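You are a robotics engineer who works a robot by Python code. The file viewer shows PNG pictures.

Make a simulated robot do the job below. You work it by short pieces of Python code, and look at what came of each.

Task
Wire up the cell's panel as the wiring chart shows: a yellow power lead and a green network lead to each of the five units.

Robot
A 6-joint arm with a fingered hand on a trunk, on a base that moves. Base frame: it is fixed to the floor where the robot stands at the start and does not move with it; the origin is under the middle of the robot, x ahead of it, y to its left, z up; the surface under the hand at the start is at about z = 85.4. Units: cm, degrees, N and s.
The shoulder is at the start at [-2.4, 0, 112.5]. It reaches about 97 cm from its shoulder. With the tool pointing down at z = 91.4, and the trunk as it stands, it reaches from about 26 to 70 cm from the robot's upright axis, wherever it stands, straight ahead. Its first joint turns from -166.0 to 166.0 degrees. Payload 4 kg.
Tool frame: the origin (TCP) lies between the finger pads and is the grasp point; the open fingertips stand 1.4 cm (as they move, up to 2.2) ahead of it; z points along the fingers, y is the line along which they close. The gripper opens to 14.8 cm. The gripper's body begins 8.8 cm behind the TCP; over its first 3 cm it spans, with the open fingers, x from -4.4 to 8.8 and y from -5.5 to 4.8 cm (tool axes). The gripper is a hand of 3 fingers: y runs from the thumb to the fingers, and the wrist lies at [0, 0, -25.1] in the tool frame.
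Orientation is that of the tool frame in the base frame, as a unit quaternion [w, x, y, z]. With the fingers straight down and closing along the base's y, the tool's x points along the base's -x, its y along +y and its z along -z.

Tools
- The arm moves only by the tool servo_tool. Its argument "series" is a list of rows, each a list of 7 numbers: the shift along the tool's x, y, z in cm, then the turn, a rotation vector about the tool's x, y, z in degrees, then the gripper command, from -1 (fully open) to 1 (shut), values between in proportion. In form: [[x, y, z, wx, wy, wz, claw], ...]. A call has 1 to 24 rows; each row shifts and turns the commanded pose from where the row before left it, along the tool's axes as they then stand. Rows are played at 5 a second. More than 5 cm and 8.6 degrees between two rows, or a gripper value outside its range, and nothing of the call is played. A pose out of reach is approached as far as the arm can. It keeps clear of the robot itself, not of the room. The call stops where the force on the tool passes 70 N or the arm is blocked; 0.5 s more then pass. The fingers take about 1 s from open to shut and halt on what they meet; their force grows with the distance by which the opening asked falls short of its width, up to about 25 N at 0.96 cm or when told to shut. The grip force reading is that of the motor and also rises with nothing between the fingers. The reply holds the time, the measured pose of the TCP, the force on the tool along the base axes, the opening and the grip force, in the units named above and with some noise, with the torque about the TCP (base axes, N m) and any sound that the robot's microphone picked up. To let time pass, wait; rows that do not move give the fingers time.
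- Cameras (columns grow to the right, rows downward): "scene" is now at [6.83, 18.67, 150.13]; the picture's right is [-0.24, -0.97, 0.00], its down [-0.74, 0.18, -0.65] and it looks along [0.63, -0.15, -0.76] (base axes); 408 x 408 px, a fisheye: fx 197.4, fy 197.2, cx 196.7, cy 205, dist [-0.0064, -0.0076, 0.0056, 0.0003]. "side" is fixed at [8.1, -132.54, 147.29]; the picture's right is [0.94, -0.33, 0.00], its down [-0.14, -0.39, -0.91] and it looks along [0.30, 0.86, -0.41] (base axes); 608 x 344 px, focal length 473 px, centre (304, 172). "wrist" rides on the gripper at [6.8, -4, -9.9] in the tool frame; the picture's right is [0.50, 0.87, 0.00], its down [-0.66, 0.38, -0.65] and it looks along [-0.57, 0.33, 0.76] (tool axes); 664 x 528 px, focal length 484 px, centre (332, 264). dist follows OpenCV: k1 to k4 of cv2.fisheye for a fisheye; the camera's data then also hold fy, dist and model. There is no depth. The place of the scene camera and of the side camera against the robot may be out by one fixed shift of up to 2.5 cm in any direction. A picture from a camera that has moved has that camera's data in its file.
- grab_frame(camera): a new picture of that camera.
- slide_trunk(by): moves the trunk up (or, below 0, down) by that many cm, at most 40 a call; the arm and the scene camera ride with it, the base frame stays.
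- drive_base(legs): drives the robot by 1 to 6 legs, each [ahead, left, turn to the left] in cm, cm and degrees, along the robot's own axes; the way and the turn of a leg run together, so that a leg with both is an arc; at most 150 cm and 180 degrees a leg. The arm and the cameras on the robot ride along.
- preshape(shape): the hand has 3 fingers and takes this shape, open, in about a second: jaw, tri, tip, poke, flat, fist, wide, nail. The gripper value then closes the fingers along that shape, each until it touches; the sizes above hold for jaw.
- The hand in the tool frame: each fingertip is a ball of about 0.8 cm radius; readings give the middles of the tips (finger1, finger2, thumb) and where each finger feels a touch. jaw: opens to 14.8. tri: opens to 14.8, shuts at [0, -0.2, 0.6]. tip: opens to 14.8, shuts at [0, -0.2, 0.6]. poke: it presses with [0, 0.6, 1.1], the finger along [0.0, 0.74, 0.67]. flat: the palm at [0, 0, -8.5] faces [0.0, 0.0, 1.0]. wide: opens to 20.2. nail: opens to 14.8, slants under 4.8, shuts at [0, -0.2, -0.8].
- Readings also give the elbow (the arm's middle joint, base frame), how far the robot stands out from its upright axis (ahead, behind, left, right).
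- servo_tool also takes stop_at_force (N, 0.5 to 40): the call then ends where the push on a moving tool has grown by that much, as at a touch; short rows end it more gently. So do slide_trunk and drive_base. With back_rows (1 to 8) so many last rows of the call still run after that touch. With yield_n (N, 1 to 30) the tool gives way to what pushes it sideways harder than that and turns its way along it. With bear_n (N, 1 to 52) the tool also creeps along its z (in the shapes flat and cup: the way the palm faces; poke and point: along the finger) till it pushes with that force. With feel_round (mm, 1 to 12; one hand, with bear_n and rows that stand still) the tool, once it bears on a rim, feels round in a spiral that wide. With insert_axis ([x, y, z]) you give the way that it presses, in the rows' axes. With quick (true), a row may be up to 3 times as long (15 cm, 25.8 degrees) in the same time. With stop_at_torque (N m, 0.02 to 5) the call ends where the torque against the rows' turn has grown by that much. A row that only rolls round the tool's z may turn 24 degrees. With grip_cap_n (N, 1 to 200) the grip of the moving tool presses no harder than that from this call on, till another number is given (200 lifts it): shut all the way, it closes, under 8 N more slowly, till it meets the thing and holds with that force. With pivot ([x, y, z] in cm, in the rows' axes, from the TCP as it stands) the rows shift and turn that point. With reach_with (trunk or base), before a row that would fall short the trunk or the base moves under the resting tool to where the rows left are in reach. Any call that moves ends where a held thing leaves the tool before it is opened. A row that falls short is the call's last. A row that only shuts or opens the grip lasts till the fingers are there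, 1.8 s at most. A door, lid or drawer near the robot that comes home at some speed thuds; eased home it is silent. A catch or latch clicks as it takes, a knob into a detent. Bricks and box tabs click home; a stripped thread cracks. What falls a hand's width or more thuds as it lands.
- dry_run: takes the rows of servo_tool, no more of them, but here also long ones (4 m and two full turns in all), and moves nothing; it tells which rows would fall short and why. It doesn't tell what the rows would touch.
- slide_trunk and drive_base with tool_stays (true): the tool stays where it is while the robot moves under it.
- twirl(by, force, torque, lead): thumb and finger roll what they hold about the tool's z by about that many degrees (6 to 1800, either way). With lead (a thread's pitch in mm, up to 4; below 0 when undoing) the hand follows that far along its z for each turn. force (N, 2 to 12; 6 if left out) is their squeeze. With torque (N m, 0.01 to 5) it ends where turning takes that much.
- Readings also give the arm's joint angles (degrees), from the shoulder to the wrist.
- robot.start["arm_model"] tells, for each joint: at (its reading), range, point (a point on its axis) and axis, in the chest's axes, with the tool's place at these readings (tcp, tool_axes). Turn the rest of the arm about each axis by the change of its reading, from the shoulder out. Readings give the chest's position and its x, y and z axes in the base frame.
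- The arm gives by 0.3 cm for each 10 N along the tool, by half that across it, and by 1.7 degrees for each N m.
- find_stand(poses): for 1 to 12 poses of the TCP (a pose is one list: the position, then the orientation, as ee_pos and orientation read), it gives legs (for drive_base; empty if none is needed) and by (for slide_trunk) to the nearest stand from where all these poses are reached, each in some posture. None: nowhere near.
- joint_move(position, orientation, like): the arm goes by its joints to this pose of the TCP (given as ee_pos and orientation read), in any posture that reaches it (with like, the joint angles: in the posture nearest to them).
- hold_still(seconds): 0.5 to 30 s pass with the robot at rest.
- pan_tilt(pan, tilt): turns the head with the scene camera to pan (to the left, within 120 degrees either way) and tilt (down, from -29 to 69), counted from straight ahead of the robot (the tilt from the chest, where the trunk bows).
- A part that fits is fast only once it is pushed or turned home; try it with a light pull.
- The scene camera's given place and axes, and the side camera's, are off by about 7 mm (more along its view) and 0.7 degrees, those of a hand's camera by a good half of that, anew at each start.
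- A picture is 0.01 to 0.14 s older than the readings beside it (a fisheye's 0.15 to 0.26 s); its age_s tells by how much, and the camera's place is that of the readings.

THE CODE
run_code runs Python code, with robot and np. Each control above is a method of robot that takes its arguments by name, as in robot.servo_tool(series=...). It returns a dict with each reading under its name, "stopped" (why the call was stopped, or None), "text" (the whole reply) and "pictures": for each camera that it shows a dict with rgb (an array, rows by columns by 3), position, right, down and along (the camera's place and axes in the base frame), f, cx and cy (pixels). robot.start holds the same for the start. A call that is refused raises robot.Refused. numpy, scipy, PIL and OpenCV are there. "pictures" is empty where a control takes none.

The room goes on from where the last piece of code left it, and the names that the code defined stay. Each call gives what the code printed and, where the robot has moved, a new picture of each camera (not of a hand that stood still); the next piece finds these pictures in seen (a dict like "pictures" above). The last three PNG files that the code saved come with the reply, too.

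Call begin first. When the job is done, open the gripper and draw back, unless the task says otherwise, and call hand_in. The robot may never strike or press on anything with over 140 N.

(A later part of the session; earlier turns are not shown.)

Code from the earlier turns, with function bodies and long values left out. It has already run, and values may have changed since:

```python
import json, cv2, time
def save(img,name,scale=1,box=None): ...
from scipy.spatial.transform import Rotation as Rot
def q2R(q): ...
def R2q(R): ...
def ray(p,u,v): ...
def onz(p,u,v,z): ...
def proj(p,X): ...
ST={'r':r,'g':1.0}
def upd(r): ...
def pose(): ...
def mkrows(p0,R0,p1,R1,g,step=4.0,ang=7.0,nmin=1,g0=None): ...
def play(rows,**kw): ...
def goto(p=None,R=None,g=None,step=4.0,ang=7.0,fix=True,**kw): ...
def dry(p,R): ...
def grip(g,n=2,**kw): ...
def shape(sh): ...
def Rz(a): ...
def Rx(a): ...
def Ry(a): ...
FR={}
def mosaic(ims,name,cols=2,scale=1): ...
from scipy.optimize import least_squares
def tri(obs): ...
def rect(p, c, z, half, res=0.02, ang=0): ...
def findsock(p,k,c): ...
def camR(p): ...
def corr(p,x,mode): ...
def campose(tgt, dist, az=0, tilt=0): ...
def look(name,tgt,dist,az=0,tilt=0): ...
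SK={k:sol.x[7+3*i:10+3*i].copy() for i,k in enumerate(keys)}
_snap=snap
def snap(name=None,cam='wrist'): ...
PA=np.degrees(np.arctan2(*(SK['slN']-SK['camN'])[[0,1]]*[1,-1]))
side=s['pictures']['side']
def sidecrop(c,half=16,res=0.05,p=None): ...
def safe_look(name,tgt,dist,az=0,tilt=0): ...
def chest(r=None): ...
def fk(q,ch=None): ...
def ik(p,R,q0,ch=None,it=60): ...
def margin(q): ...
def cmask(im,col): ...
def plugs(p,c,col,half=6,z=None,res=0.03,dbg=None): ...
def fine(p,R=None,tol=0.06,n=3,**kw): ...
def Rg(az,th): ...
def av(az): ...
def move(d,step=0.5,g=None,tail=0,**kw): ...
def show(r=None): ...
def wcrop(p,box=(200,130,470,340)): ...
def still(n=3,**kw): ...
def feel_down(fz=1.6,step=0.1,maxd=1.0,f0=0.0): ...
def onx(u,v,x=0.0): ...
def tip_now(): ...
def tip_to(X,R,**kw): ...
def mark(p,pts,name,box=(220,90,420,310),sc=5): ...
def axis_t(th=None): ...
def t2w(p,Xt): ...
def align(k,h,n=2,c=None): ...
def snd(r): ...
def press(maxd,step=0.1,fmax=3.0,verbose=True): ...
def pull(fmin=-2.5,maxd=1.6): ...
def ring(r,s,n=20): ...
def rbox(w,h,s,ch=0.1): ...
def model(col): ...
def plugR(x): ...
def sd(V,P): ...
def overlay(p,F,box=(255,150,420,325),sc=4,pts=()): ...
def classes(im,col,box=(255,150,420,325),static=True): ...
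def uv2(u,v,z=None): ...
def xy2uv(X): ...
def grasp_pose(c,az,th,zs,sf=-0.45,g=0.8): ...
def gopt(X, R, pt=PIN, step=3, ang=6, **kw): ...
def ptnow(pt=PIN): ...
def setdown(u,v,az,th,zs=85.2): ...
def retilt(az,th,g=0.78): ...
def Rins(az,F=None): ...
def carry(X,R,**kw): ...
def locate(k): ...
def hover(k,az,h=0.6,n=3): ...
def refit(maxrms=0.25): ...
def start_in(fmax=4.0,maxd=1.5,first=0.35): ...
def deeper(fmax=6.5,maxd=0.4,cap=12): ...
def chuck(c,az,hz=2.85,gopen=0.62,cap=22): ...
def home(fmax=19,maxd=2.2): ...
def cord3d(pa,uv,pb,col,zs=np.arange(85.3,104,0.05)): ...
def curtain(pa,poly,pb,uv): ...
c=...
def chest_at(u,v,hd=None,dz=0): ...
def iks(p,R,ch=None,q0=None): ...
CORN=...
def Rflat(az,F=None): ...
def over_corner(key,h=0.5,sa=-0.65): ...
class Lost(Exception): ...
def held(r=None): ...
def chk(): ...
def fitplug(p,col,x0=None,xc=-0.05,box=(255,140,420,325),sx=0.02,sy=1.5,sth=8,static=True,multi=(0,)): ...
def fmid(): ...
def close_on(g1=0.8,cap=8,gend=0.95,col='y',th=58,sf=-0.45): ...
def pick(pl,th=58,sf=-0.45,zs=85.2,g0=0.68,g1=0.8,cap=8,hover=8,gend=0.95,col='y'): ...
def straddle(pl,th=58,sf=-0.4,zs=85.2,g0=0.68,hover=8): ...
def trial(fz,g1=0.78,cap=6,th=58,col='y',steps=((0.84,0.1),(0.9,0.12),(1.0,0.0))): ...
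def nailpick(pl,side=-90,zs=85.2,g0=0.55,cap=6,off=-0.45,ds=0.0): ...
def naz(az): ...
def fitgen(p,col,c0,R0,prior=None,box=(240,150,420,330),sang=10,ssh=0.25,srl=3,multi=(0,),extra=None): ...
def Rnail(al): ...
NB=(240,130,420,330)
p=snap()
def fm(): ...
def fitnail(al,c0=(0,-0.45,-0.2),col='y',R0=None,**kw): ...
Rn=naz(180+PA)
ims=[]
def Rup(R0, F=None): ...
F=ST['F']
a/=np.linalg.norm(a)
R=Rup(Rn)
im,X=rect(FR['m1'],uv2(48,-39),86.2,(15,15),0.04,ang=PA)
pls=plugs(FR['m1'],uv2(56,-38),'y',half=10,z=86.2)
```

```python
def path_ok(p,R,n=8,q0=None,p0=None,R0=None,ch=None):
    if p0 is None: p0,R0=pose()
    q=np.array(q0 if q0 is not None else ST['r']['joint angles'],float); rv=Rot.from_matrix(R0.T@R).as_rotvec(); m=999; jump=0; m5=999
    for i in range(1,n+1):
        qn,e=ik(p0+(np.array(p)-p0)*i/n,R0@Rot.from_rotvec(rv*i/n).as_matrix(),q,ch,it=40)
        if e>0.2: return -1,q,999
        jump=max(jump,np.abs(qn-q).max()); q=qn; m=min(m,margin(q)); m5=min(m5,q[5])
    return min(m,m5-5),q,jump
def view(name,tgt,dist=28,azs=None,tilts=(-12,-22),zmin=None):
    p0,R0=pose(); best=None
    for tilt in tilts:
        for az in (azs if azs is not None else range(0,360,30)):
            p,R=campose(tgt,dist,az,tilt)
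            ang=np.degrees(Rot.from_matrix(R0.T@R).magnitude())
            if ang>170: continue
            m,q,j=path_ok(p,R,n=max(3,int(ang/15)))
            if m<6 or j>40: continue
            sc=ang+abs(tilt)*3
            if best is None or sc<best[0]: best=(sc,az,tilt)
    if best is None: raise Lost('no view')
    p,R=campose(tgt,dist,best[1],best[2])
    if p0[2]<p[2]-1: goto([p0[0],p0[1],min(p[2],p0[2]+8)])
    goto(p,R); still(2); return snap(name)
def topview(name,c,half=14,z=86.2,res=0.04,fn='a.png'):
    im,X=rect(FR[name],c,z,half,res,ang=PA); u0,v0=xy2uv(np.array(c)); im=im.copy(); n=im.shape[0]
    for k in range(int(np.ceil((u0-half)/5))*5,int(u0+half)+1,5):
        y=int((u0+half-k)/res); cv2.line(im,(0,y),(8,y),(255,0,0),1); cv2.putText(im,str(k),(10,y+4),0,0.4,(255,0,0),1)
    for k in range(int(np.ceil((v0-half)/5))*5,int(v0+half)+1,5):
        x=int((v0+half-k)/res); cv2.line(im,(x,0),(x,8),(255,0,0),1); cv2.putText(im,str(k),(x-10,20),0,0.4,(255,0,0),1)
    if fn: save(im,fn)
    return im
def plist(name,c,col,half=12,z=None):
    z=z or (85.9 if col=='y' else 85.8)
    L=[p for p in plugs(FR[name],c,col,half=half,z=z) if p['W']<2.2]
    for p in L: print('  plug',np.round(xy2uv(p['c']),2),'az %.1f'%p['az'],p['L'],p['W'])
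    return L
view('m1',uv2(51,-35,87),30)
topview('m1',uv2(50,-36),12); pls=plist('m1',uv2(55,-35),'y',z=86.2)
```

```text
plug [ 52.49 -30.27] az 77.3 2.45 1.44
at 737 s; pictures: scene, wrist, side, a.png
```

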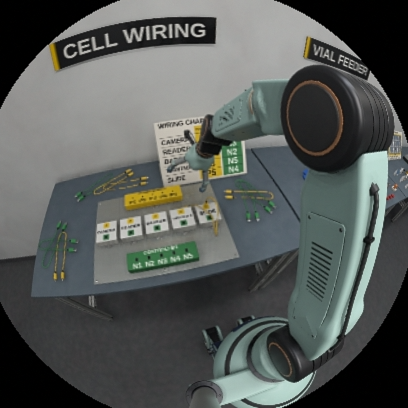

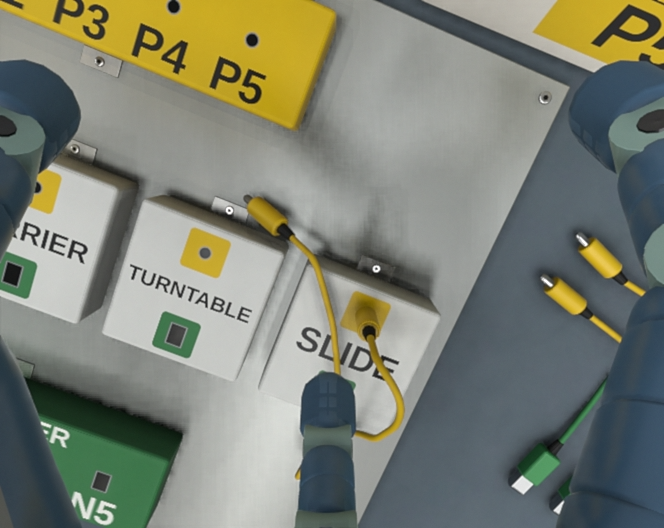

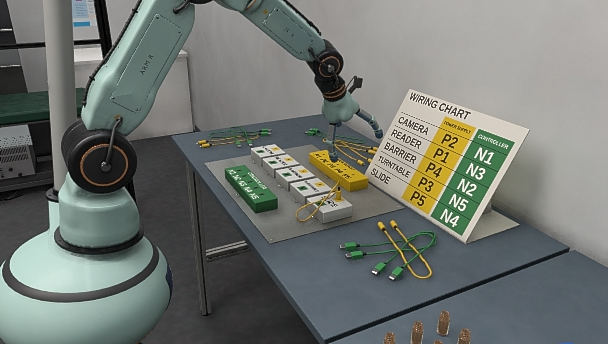

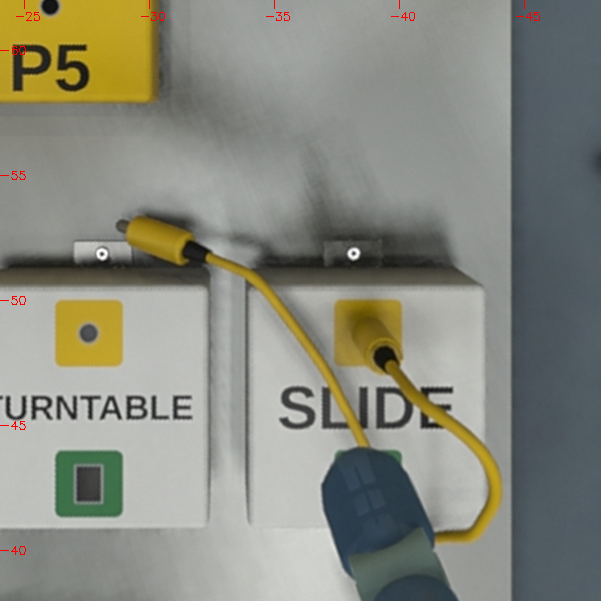

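```python
sp={'slP':(503,359),'slN':(450,371),'ttP':(450,314),'ttN':(397,324),'baP':(399,273),'baN':(350,283),'rdP':(355,238),'rdN':(309,247),'camP':(316,207),'camN':(271,215),'P5':(549,283),'N5':(276,338)}
pts=[(SK[k],((u+.5)/3-.5+170,(v+.5)/3-.5+80)) for k,(u,v) in sp.items()]
pts+=[(np.array([39.32,-49.85,85.9]),(416/3+169.7,531/3+79.7)),(np.array([43.0,-49.15,85.9]),(460/3+169.7,517/3+79.7)),(np.array([60.9,-43.25,85.9]),(677/3+169.7,433/3+79.7))]
def rs(x): 
    q=corr(side,np.r_[x,0],'cam'); return np.r_[np.concatenate([proj(q,X)[0]-uv for X,uv in pts]),x[:3]/2.5,x[3:]/0.03]
so=least_squares(rs,np.zeros(6)); XS=np.r_[so.x,0]; print(so.x,np.sqrt(np.mean(so.fun**2)))
def sidesnap(name='sd'):
    p=corr(_snap(None,'side'),XS,'cam'); FR[name]=p; return p
def sidecrop(c,half=16,res=0.05,p=None,pts=()):
    p=p or sidesnap()
    d=np.array(c)-p['position']; ex=np.cross(d,[0,0,1.]); ex/=np.linalg.norm(ex); ey=np.cross(ex,d); ey/=np.linalg.norm(ey)
    a=np.arange(half,-half-1e-9,-res);b=np.arange(-half,half+1e-9,res)
    A,B=np.meshgrid(a,b,indexing='ij')
    X=np.array(c)+A[...,None]*ey+B[...,None]*ex
    uv=proj(p,X.reshape(-1,3)).reshape(A.shape+(2,)).astype(np.float32)
    return cv2.remap(p['rgb'],uv[...,0],uv[...,1],cv2.INTER_CUBIC)
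ps=sidesnap()
im=cv2.resize(ps['rgb'][165:230,285:365],None,fx=10,fy=10,interpolation=cv2.INTER_CUBIC)
for uv in [(316,265),(326,300),(332,335),(337,365)]:
    for z in (88,90,92,94):
        q=(proj(ps,onz(FR['m1'],*uv,z))[0]-[285,165]+.5)*10; cv2.circle(im,(int(q[0]),int(q[1])),3,{88:(255,0,0),90:(0,255,0),92:(0,0,255),94:(255,0,255)}[z],-1)
save(im,'b.png')
view('m2',uv2(47,-36,89),24,azs=(60,90,120),tilts=(-41,-35))
for uv in [(300,247),(316,265),(326,300),(332,335),(337,365)]: print(uv,[(np.round(xy2uv(np.array(x)),1),x[2],w) for x,w in cord3d(FR['m1'],uv,FR['m2'],'y',np.arange(85.3,97,0.05))])
```

```text
[ 2.05  4.74  6.83  0.03 -0.01  0.  ] 1.8254214379968774
(300, 247) [(array([ 51.6, -33.1]), 87.7, np.float64(3.3)), (array([ 52. , -33.1]), 89.52, np.float64(0.05))]
(316, 265) [(array([ 51.1, -34.4]), 88.42, np.float64(1.75))]
(326, 300) [(array([ 49.5, -35.7]), 89.1, np.float64(1.0)), (array([ 50.8, -35.2]), 93.57, np.float64(4.15))]
(332, 335) [(array([ 47.7, -36.8]), 89.4, np.float64(1.0)), (array([ 50.4, -35.7]), 96.87, np.float64(0.25))]
(337, 365) [(array([ 46. , -37.8]), 89.3, np.float64(1.0))]
at 739 s; pictures: scene, wrist, side, b.png
```

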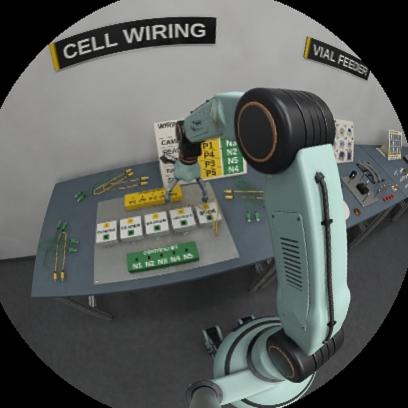

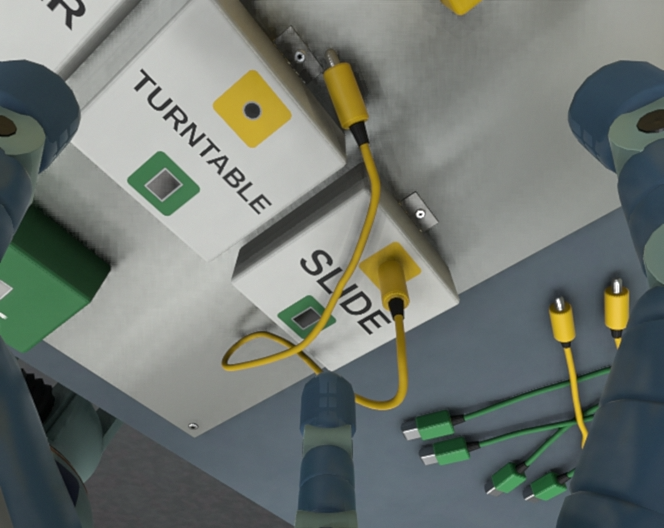

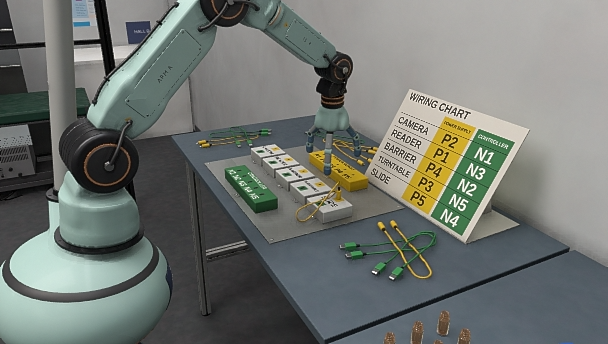

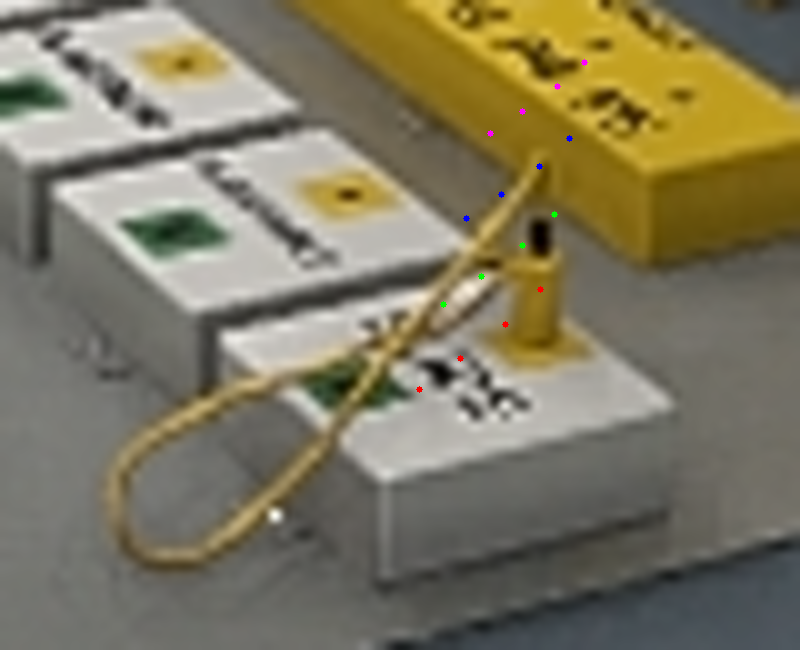

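```python
view('m3',uv2(39,-38,88),24,azs=(0,-20,20),tilts=(-41,-35))
for uv in [(325,320),(310,338),(290,351),(270,360),(250,366)]: print(uv,[(np.round(xy2uv(np.array(x)),1),x[2],w) for x,w in cord3d(FR['m2'],uv,FR['m3'],'y',np.arange(85.3,97,0.05))])
```

```text
(325, 320) [(array([ 45.1, -38.3]), 89.77, np.float64(0.75))]
(310, 338) [(array([ 43.7, -38.7]), 89.9, np.float64(0.8))]
(290, 351) [(array([ 41.8, -39.2]), 89.37, np.float64(1.45))]
(270, 360) [(array([ 40.9, -38.6]), 89.95, np.float64(0.7))]
(250, 366) [(array([ 39.4, -38.6]), 89.55, np.float64(0.7))]
at 741 s; pictures: scene, wrist, side
```

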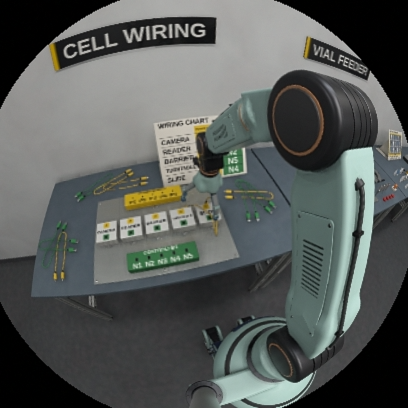

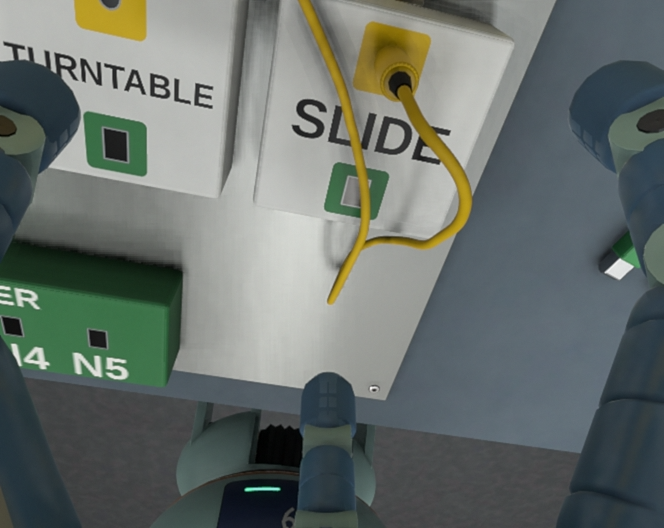

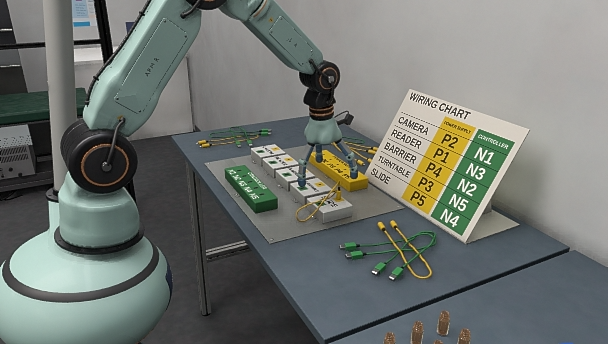

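```python
shape('tip'); grip(0.6,3,grip_cap_n=10)
Rv=Rg(-90+PA,0); print(path_ok(uv2(44.2,-38.55,96),Rv)[0], path_ok(uv2(44.2,-38.55,96),Rg(90+PA,0))[0])
Rv=Rg(90+PA,0)
Xc=uv2(44.0,-38.6,89.85)
goto(Xc+[0,0,8],Rv); fine(Xc+[0,0,2.5],Rv); move([0,0,-2.05],0.4,stop_at_force=3); show()
ims=[wcrop(snap())]
grip(1.0,5,grip_cap_n=10); show(); ims.append(wcrop(snap()))
move([0,0,3],0.7,tail=1); ims.append(wcrop(snap()))
mosaic(ims,'a.png',3,2)
```

```text
-102.20760957616909 36.62363893689215
STOPPED: stopped in row 6: the force on the tool changed by as much as was asked; the commanded pose now lies on the row's line, as far along as the tool got
751.0 ee [48.64, -32.3, 90.61] F [0.4, -0.3, 1.9] w 2.96 gf 0.0 tips [[1.94, 1.16, 0.64], [-1.97, 1.18, 0.61], [0.01, -2.31, 0.6]] touch None
753.0 ee [48.67, -32.26, 90.56] F [-1.01, -1.03, 2.72] w 0.01 gf 10.1 tips [[0.69, 0.56, 0.65], [-1.12, 0.49, 0.32], [0.06, -0.48, 0.73]] touch None
at 755 s; pictures: scene, wrist, side, a.png
```

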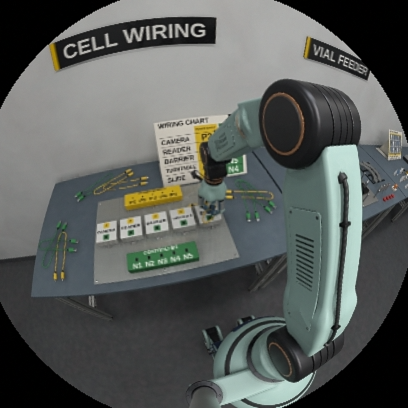

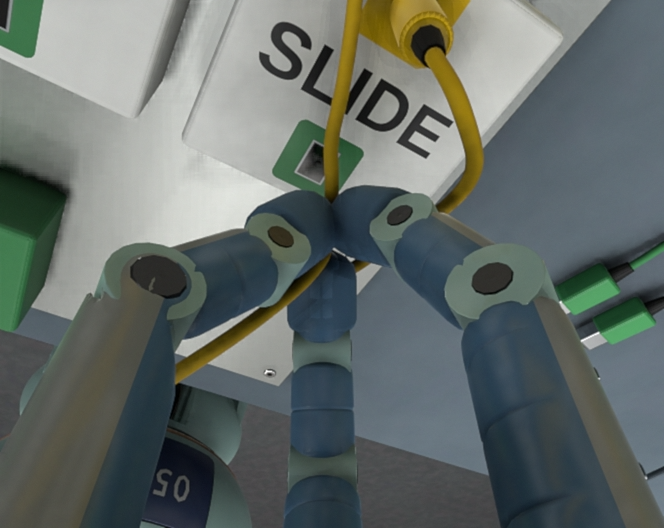

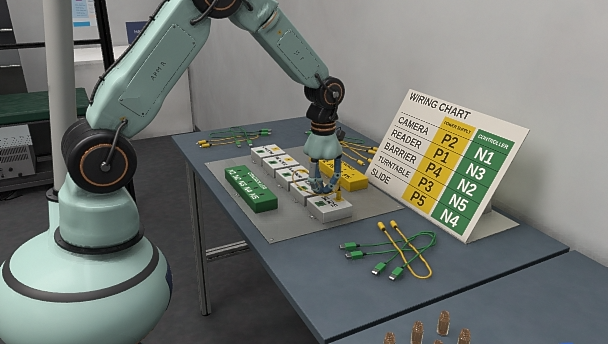

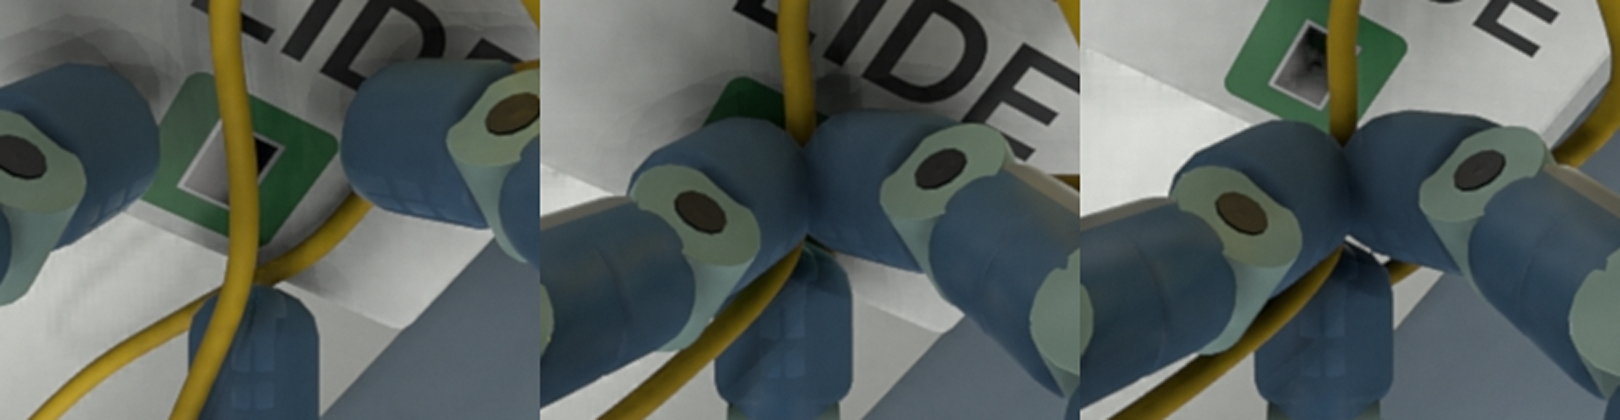

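```python
goto(uv2(48,-35,99),step=1.2); goto(uv2(50,-35,104),step=1.2)
goto(uv2(58,-38.5,103),step=1.2); still(6); show()
save(sidecrop(uv2(56,-38,93),14,0.04),'a.png')
```

```text
761.4 ee [62.53, -30.43, 102.86] F [-0.12, 0.17, -0.23] w 0.01 gf 9.8 tips [[0.55, 0.62, 0.64], [-0.99, 0.33, 0.19], [0.04, -0.45, 0.6]] touch None
at 762 s; pictures: scene, wrist, side, a.png
```

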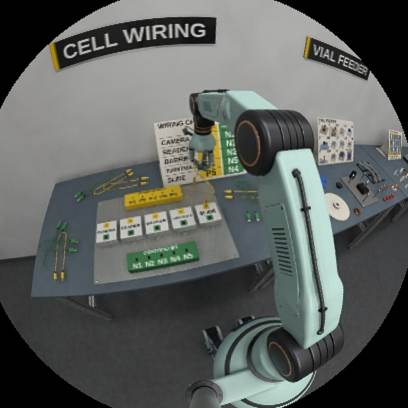

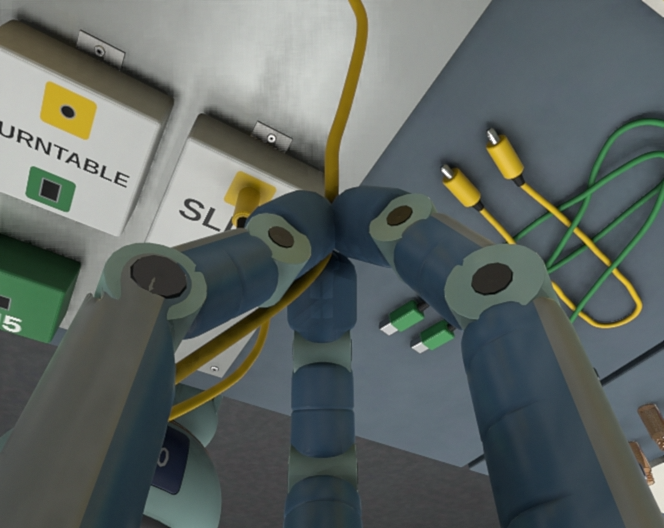

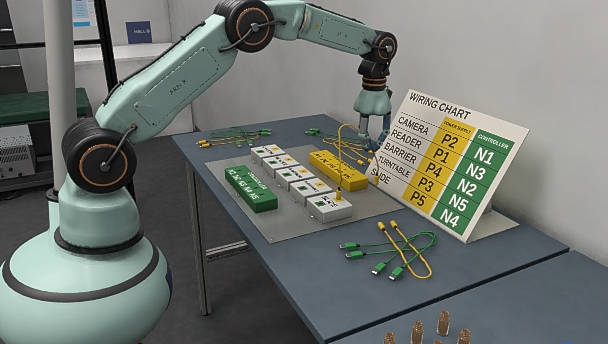

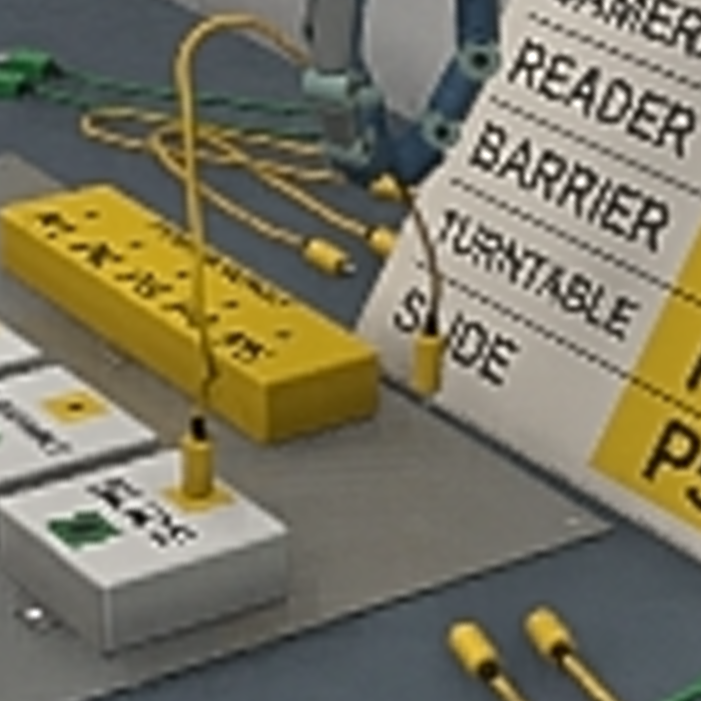

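```python
goto(uv2(58.5,-38.5,96.3),step=0.8)
goto(uv2(55.5,-38.0,93.5),step=0.6); goto(uv2(54,-37.5,91.5),step=0.6)
grip(0.45,4); move([1,0,8],1.5); grip(-0.8)
view('m1',uv2(57,-37,87),30)
topview('m1',uv2(55,-37),12); pls=plist('m1',uv2(59,-38),'y',z=86.2)
```

```text
plug [ 55.01 -36.81] az -63.4 2.68 1.26
  plug [ 48.04 -37.92] az 11.9 2.47 1.52
  plug [ 68.82 -46.24] az -77.3 2.56 1.39
at 776 s; pictures: scene, wrist, side, a.png
```

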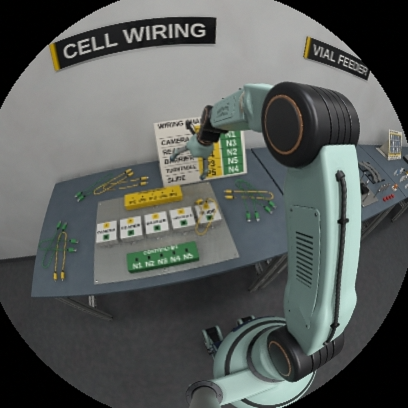

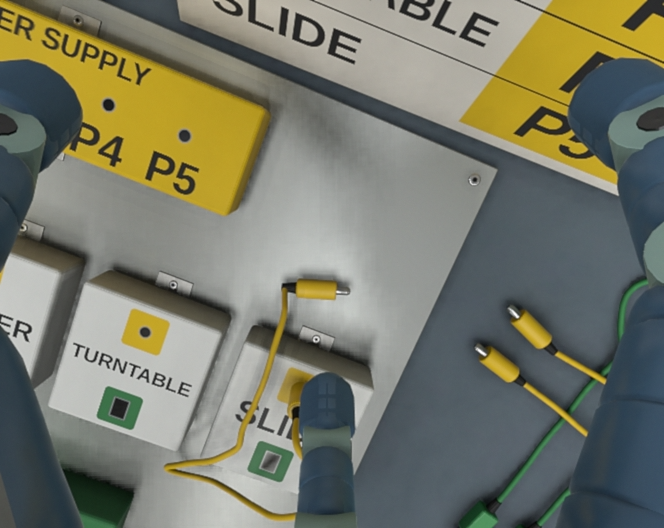

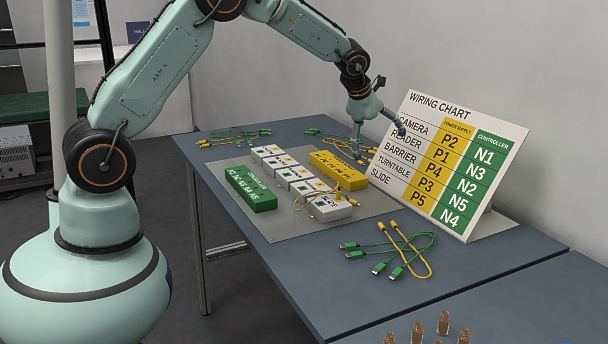

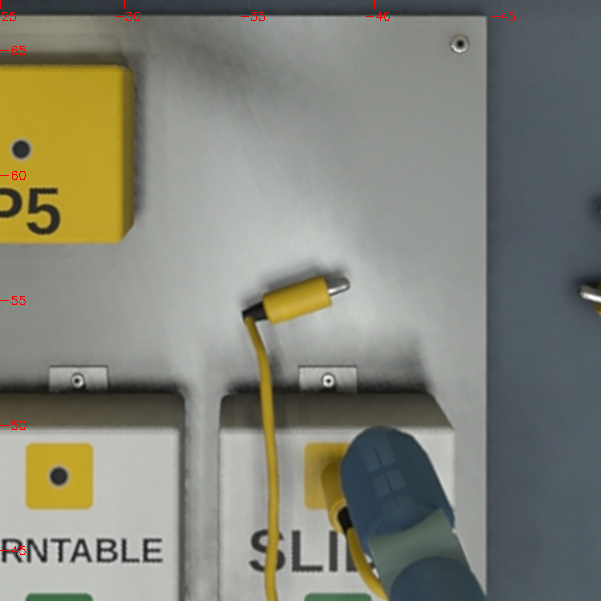

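```python
def vpick(pl,shp='tip',zs=85.2,nose=-10,ahead=0.35,lat=-0.35,g0=0.55,cap=5,fz=2.0,hover=8):
    # nose: angle of the plug's nose in the tool's xy plane
    R=Rg(pl['az']+90+nose,0)
    nt=np.array([np.cos(np.radians(nose)),np.sin(np.radians(nose)),0]); lt=np.array([-nt[1],nt[0],0])
    assert np.linalg.norm(R@nt-av(pl['az']))<1e-3
    if ST['r']['shape']!=shp: shape(shp)
    grip(g0,3,grip_cap_n=cap)
    pg=np.array(pl['c'])-R@(ahead*nt+lat*lt); pg[2]=zs+(1.5 if shp=='tip' else 0.05)
    m,q,j=path_ok(pg+[0,0,hover],R,n=12)
    if m<2: print(m,q); raise Lost('reach')
    goto(pg+[0,0,hover],R); r=goto(pg+[0,0,2.0],R,step=1.5,stop_at_force=6)
    if r['stopped']: raise Lost('stopped')
    fine(pg+[0,0,2.0],R)
    move([0,0,-1.5],0.4,stop_at_force=3)
    ok,f=feel_down(fz,0.1,1.2); show(); ims=[mark(snap(),[],None,NB,2)]
    grip(1.0,6,grip_cap_n=cap,bear_n=max(1,fz)); show(); ims.append(mark(snap(),[],None,NB,2))
    move([0,0,0.8],0.4,tail=2); show(); ims.append(mark(snap(),[],None,NB,2))
    grip(1.0,3,grip_cap_n=8); show(); ims.append(mark(snap(),[],None,NB,2))
    mosaic(ims,'pick.png',4)
vpick(pls[0],'tip',85.5)
```

```text
-4.407717763068604 [ -4.65  39.33   0.    75.45  -0.73  57.68 176.41]
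Traceback (most recent call last):
  File "code83", line 21, in <module>
    vpick(pls[0],'tip',85.5)
    ~~~~~^^^^^^^^^^^^^^^^^^^
  File "code83", line 11, in vpick
    if m<2: print(m,q); raise Lost('reach')
                        ^^^^^^^^^^^^^^^^^^^
Lost: reach
at 779 s; pictures: scene, wrist, side
```

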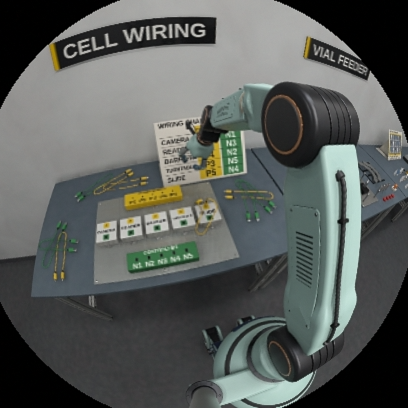

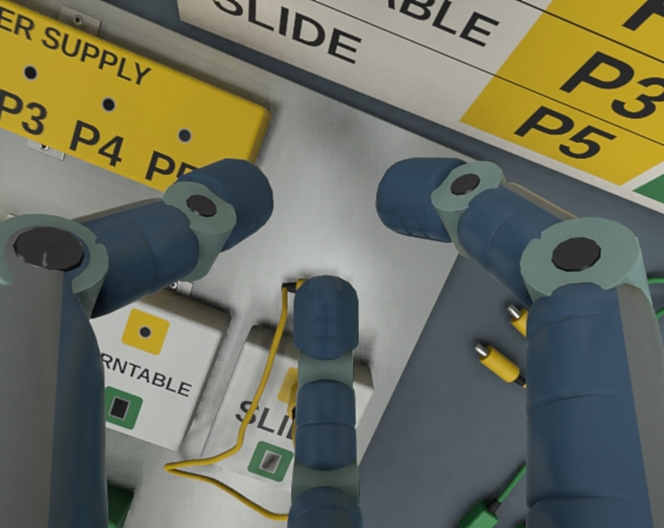

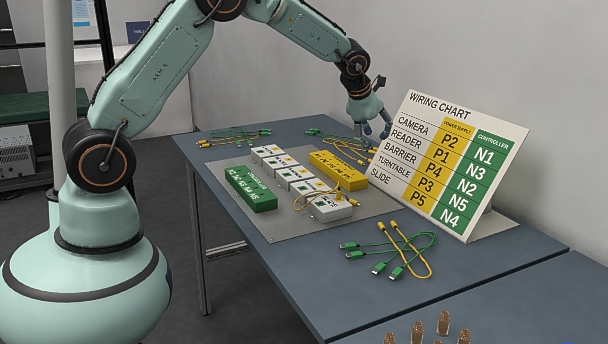

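```python
def base_uv(): return xy2uv(np.array(ST['r']['robot x, y, heading']))
def base_to(v,u=-4.0,stay=False):
    b=ST['r']['robot x, y, heading']; d=Rz(-b[2])@(uv2(u,v)-[b[0],b[1],0])
    kw=dict(tool_stays=True) if stay else {}
    r=upd(robot.drive_base(legs=[[float(d[0]),float(d[1]),float(PA-b[2])]],**kw)); print('base',r['stopped'],base_uv(),r['robot x, y, heading'][2],r['ee_pos'])
goto(uv2(50,-36,108))
base_to(-22,stay=True)
grip(-0.8); view('m1',uv2(56,-37,87),27); pls=plist('m1',uv2(55,-37),'y',half=4,z=86.2)
vpick(pls[0],'tip',85.5)
```

```text
base None [ -4.18 -21.61] 7.6 [54.23, -28.85, 108.04]
  plug [ 54.97 -36.87] az -63.2 2.71 1.26
goto err 0.43506353902201644 0.2546806030170143
805.3 ee [58.87, -29.21, 86.83] F [0.04, -0.45, 2.64] w 3.39 gf 0.1 tips [[2.08, 1.18, 0.61], [-2.14, 1.23, 0.59], [0.0, -2.35, 0.59]] touch [[1.85, 1.27, 1.58], [-1.94, 1.34, 1.54], None]
807.0 ee [58.83, -29.22, 87.02] F [-0.33, 0.51, 3.23] w 1.22 gf 3.2 tips [[1.58, 0.96, 0.59], [-0.75, 0.54, 0.7], [0.07, -1.81, 0.5]] touch [None, [-0.7, 0.31, 1.48], [0.09, -1.05, 0.89]]
808.1 ee [59.0, -29.12, 87.69] F [0.4, -0.04, -0.26] w 1.06 gf 3.8 tips [[1.01, 0.74, 0.46], [-0.24, 0.28, 0.5], [-0.01, -1.49, 0.64]] touch [[1.03, 0.18, 0.62], [-0.1, -0.23, 0.7], [0.2, -1.05, 0.83]]
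808.8 ee [59.0, -29.12, 87.67] F [0.33, 0.35, -0.03] w 1.02 gf 5.8 tips [[1.0, 0.65, 0.44], [-0.2, 0.3, 0.55], [-0.01, -1.49, 0.64]] touch [[0.84, 0.35, 0.5], [0.04, -0.05, 0.61], [0.26, -0.95, 0.73]]
at 809 s; pictures: scene, wrist, side, pick.png
```

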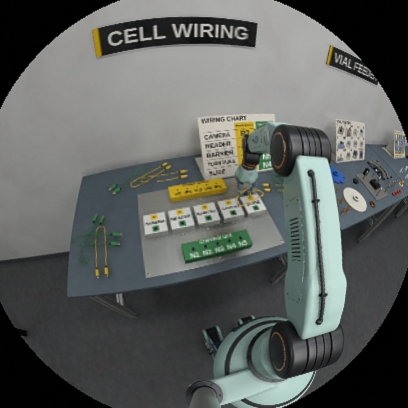

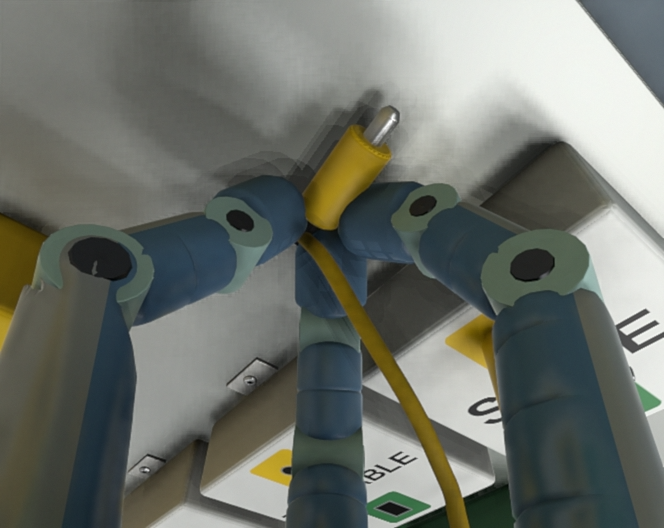

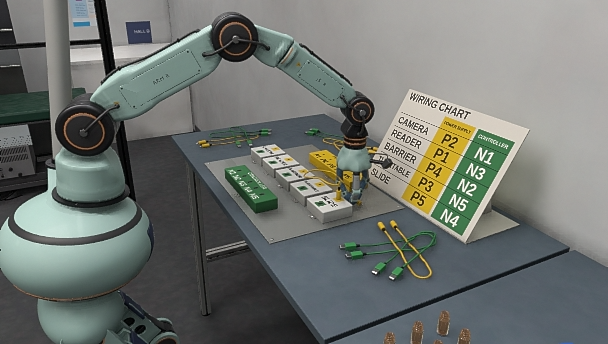

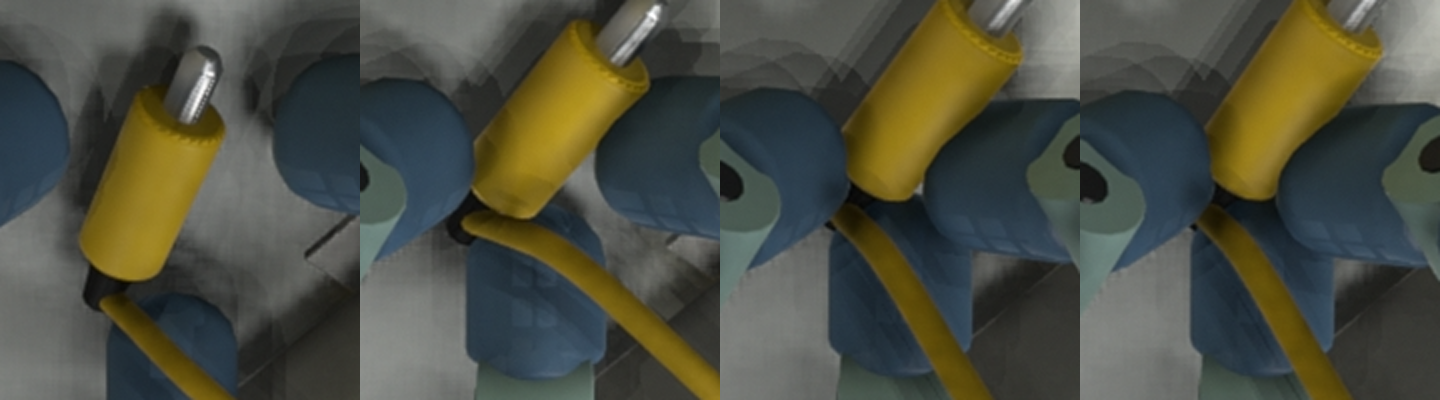

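```python
PT=np.array([1.6,-0.5,0.7])
def lay(u,v,az,nose=0,zs=85.5,pt=PT,gopen=0.55,step=1.0):
    R=Rg(az+90+nose,0); X=uv2(u,v,zs+0.69)
    gopt(X+[0,0,0.9],R,pt,step=step,ang=6); fine(X+[0,0,0.7]-R@pt,R)
    ok,f=feel_down(0.9,0.15,1.4); show()
    move([0,0,0.1],0.1,g=gopen,tail=4)
lay(60.5,-38,PA)
move([0,0,6],1.5); grip(-0.8)
view('m1',uv2(58,-37,87),27); pls=plist('m1',uv2(60,-38),'y',half=5,z=86.2)
```

```text
821.2 ee [63.57, -30.37, 86.91] F [-0.08, -0.04, 2.55] w 0.98 gf 7.9 tips [[1.0, 0.65, 0.44], [-0.2, 0.3, 0.55], [-0.09, -1.41, 0.55]] touch [None, [0.12, 0.12, 0.59], [0.09, -1.11, 0.89]]
  plug [ 58.17 -40.31] az 62.9 2.79 1.22
at 829 s; pictures: scene, wrist, side
```

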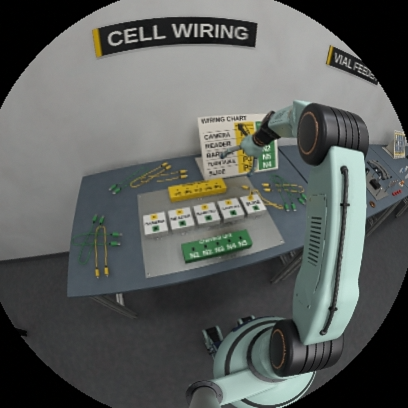

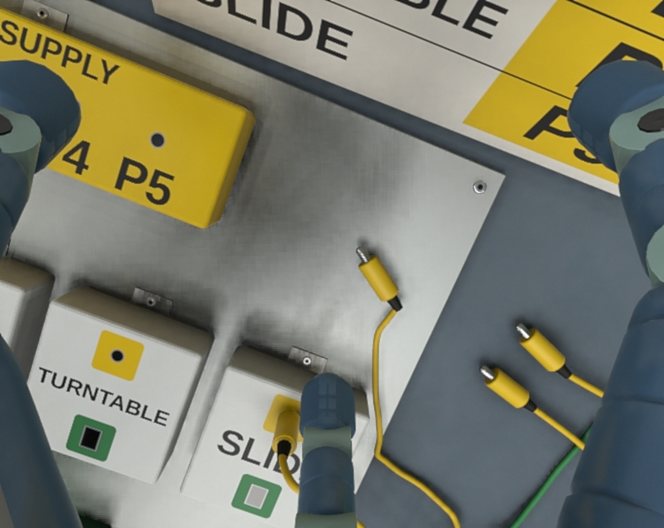

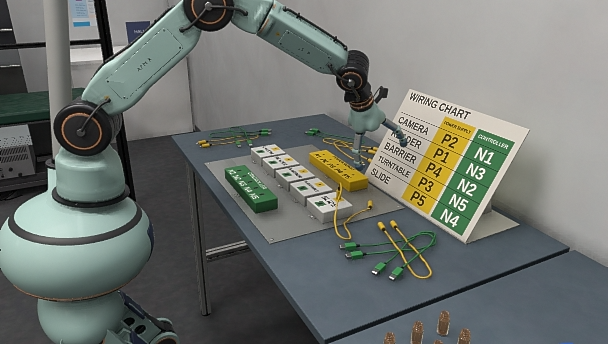

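```python
vpick(pls[0],'nail',85.5,nose=0,ahead=0.0,lat=-0.45,cap=6,fz=2.5)
```

```text
850.0 ee [63.29, -32.25, 85.29] F [0.47, -0.16, 2.79] w 3.38 gf 0.1 tips [[2.1, 1.18, -0.81], [-2.15, 1.21, -0.78], [-0.02, -2.56, -0.86]] touch [None, [-1.92, 0.69, -0.01], [0.02, -2.5, 0.04]]
851.7 ee [63.26, -32.25, 85.26] F [-0.15, -0.1, 1.84] w 1.62 gf 4.6 tips [[1.15, 0.73, -0.84], [-1.33, 0.79, -0.88], [-0.02, -1.67, -0.8]] touch [[1.12, 0.16, -0.8], [-0.85, 0.29, -0.84], [0.13, -1.13, -0.58]]
852.7 ee [63.3, -32.14, 85.96] F [-0.32, 0.22, 0.09] w 1.7 gf 4.1 tips [[1.15, 0.73, -0.84], [-1.18, 0.66, -0.87], [-0.08, -1.63, -0.99]] touch [[1.1, 0.0, -0.77], [-0.92, 0.27, -0.78], [0.05, -1.11, -0.84]]
853.4 ee [63.31, -32.14, 85.97] F [-0.18, 0.01, -0.25] w 1.65 gf 5.5 tips [[1.15, 0.73, -0.84], [-1.35, 0.68, -0.91], [-0.08, -1.63, -0.99]] touch [[1.1, -0.01, -0.72], [-0.97, 0.31, -0.79], [0.11, -1.06, -0.87]]
at 853 s; pictures: scene, wrist, side, pick.png
```

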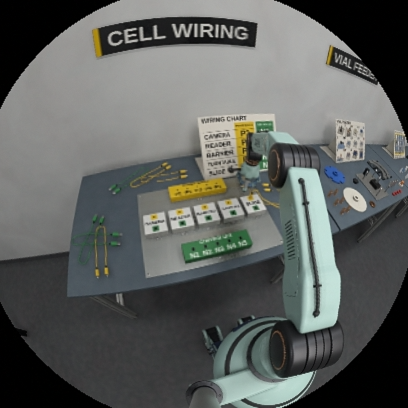

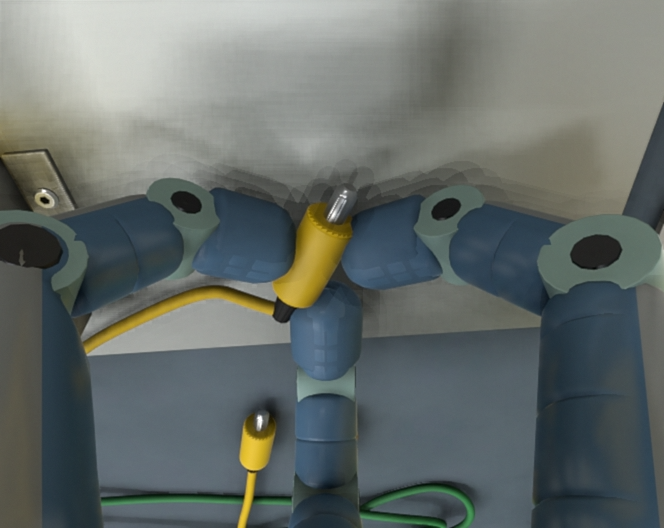

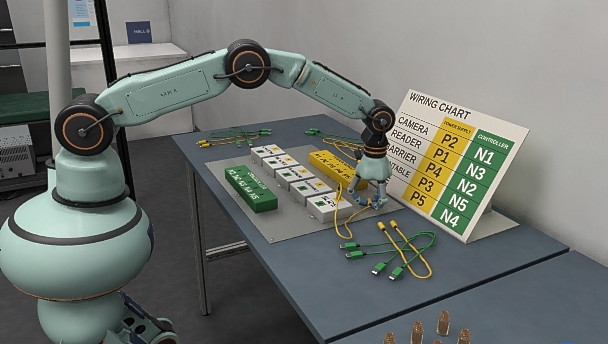

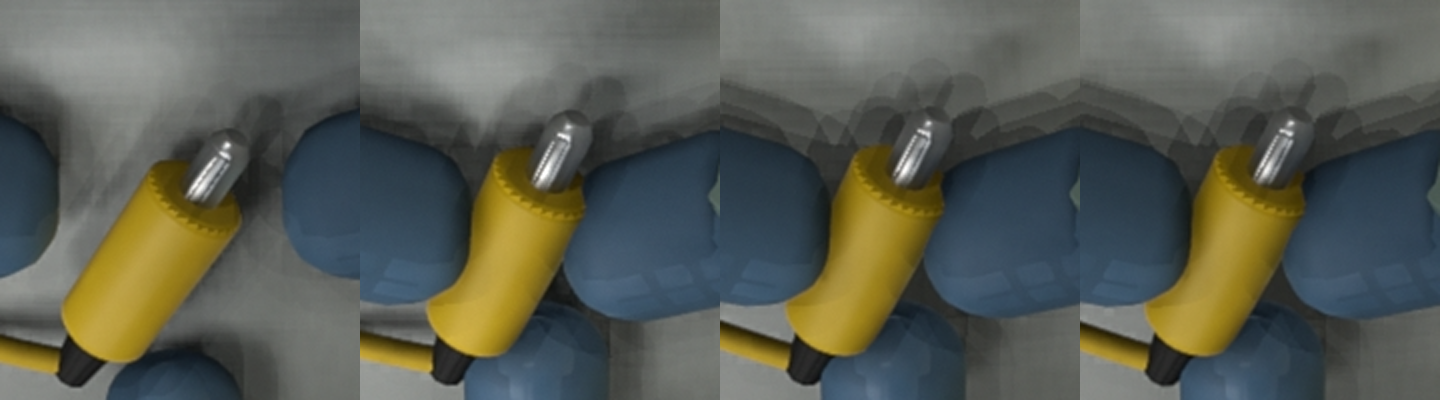

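```python
CORN['RR']=(uv2(50.8,-42.6,88.76),135+PA)
def Rnp(al):  # nose toward +x at al=0, toward +z at al=90
    z=np.array([np.cos(np.radians(al)),0,np.sin(np.radians(al))]); x=np.array([0,1.,0]); return np.stack([x,np.cross(z,x),z],1)
def to_corner(key,apex=(-0.95,-0.45),bis=-150,h=0.9):
    C,caz=CORN[key]; azn=caz+bis; R=Rg(azn+90,0); A=np.array([apex[0],apex[1],0])
    ST['corner']=(C,R,A)
    gopt(C+[0,0,h+2.0]+R@[1.5,0.7,0],R,A,step=2); chk()
    fine(C+[0,0,h]-R@A,R,step=1); chk()
    p=snap(); e1=av(caz+45);e2=av(caz-45)
    return mark(p,[(C,(255,0,0))]+[(C+k*e,(255,0,0)) for k in(1.5,3) for e in(e1,e2)],None,NB2,2)
NB2=(220,150,440,370)
move([0,0,5],1.5); chk()
ims=[to_corner('RR')]
def swivel(n,dz=0.1,fmax=6,gain=0.03):
    C,R,A=ST['corner']
    for j in range(n):
        f=fm(); lat=np.clip(f[:2]*gain,-0.08,0.08)*(np.abs(f[:2])>0.6)
        move([lat[0],lat[1],-dz if f[2]<fmax else 0],0.3,tail=3); print(np.round(R.T@(C-pose()[0]),2),np.round(R.T@fm(),1),end='; ')
        if not held(): break
    print(); show(); return mark(snap(),[],None,NB2,2)
move([0,0,-0.4],0.2,tail=3)
ims.append(swivel(5)); ims.append(swivel(5))
mosaic(ims,'a.png',3)
```

```text
[-0.99 -0.42  0.36] [-0.4 -0.   0.2]; [-0.89 -0.52  0.39] [-0.3  0.4 -0.3]; [-1.03 -0.56  0.24] [-0.3 -0.2  0. ]; [-0.99 -0.56  0.09] [ 0.  -0.1  0. ]; [-0.87 -0.3  -0.04] [-0.   0.2 -0.1]; 
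866.0 ee [56.84, -35.88, 88.72] F [-0.03, -0.15, 0.14] w 1.68 gf 6.1 tips [[1.23, 0.7, -0.8], [-1.21, 0.73, -0.91], [-0.08, -1.63, -0.99]] touch [[1.12, 0.0, -0.72], [-0.92, 0.21, -0.73], [0.06, -1.13, -0.82]]
[-0.92 -0.38 -0.07] [-0.2  0.2 -0.5]; [-0.86 -0.39 -0.12] [ 0.1  0.8 -0.8]; [-0.95 -0.44 -0.23] [ 0.7  0.2 -2.6]; [-0.96 -0.42 -0.27] [ 0.5 -0.1 -4. ]; [-0.97 -0.42 -0.28] [ 0.5  0.2 -4.5]; 
870.7 ee [56.92, -36.01, 88.48] F [0.49, -0.28, 4.5] w 1.7 gf 8.0 tips [[1.15, 0.58, -0.96], [-1.19, 0.73, -0.94], [-0.08, -1.63, -0.99]] touch [[1.12, 0.12, -0.79], [-0.77, 0.22, -1.0], [0.15, -1.14, -0.77]]
at 871 s; pictures: scene, wrist, side, a.png
```

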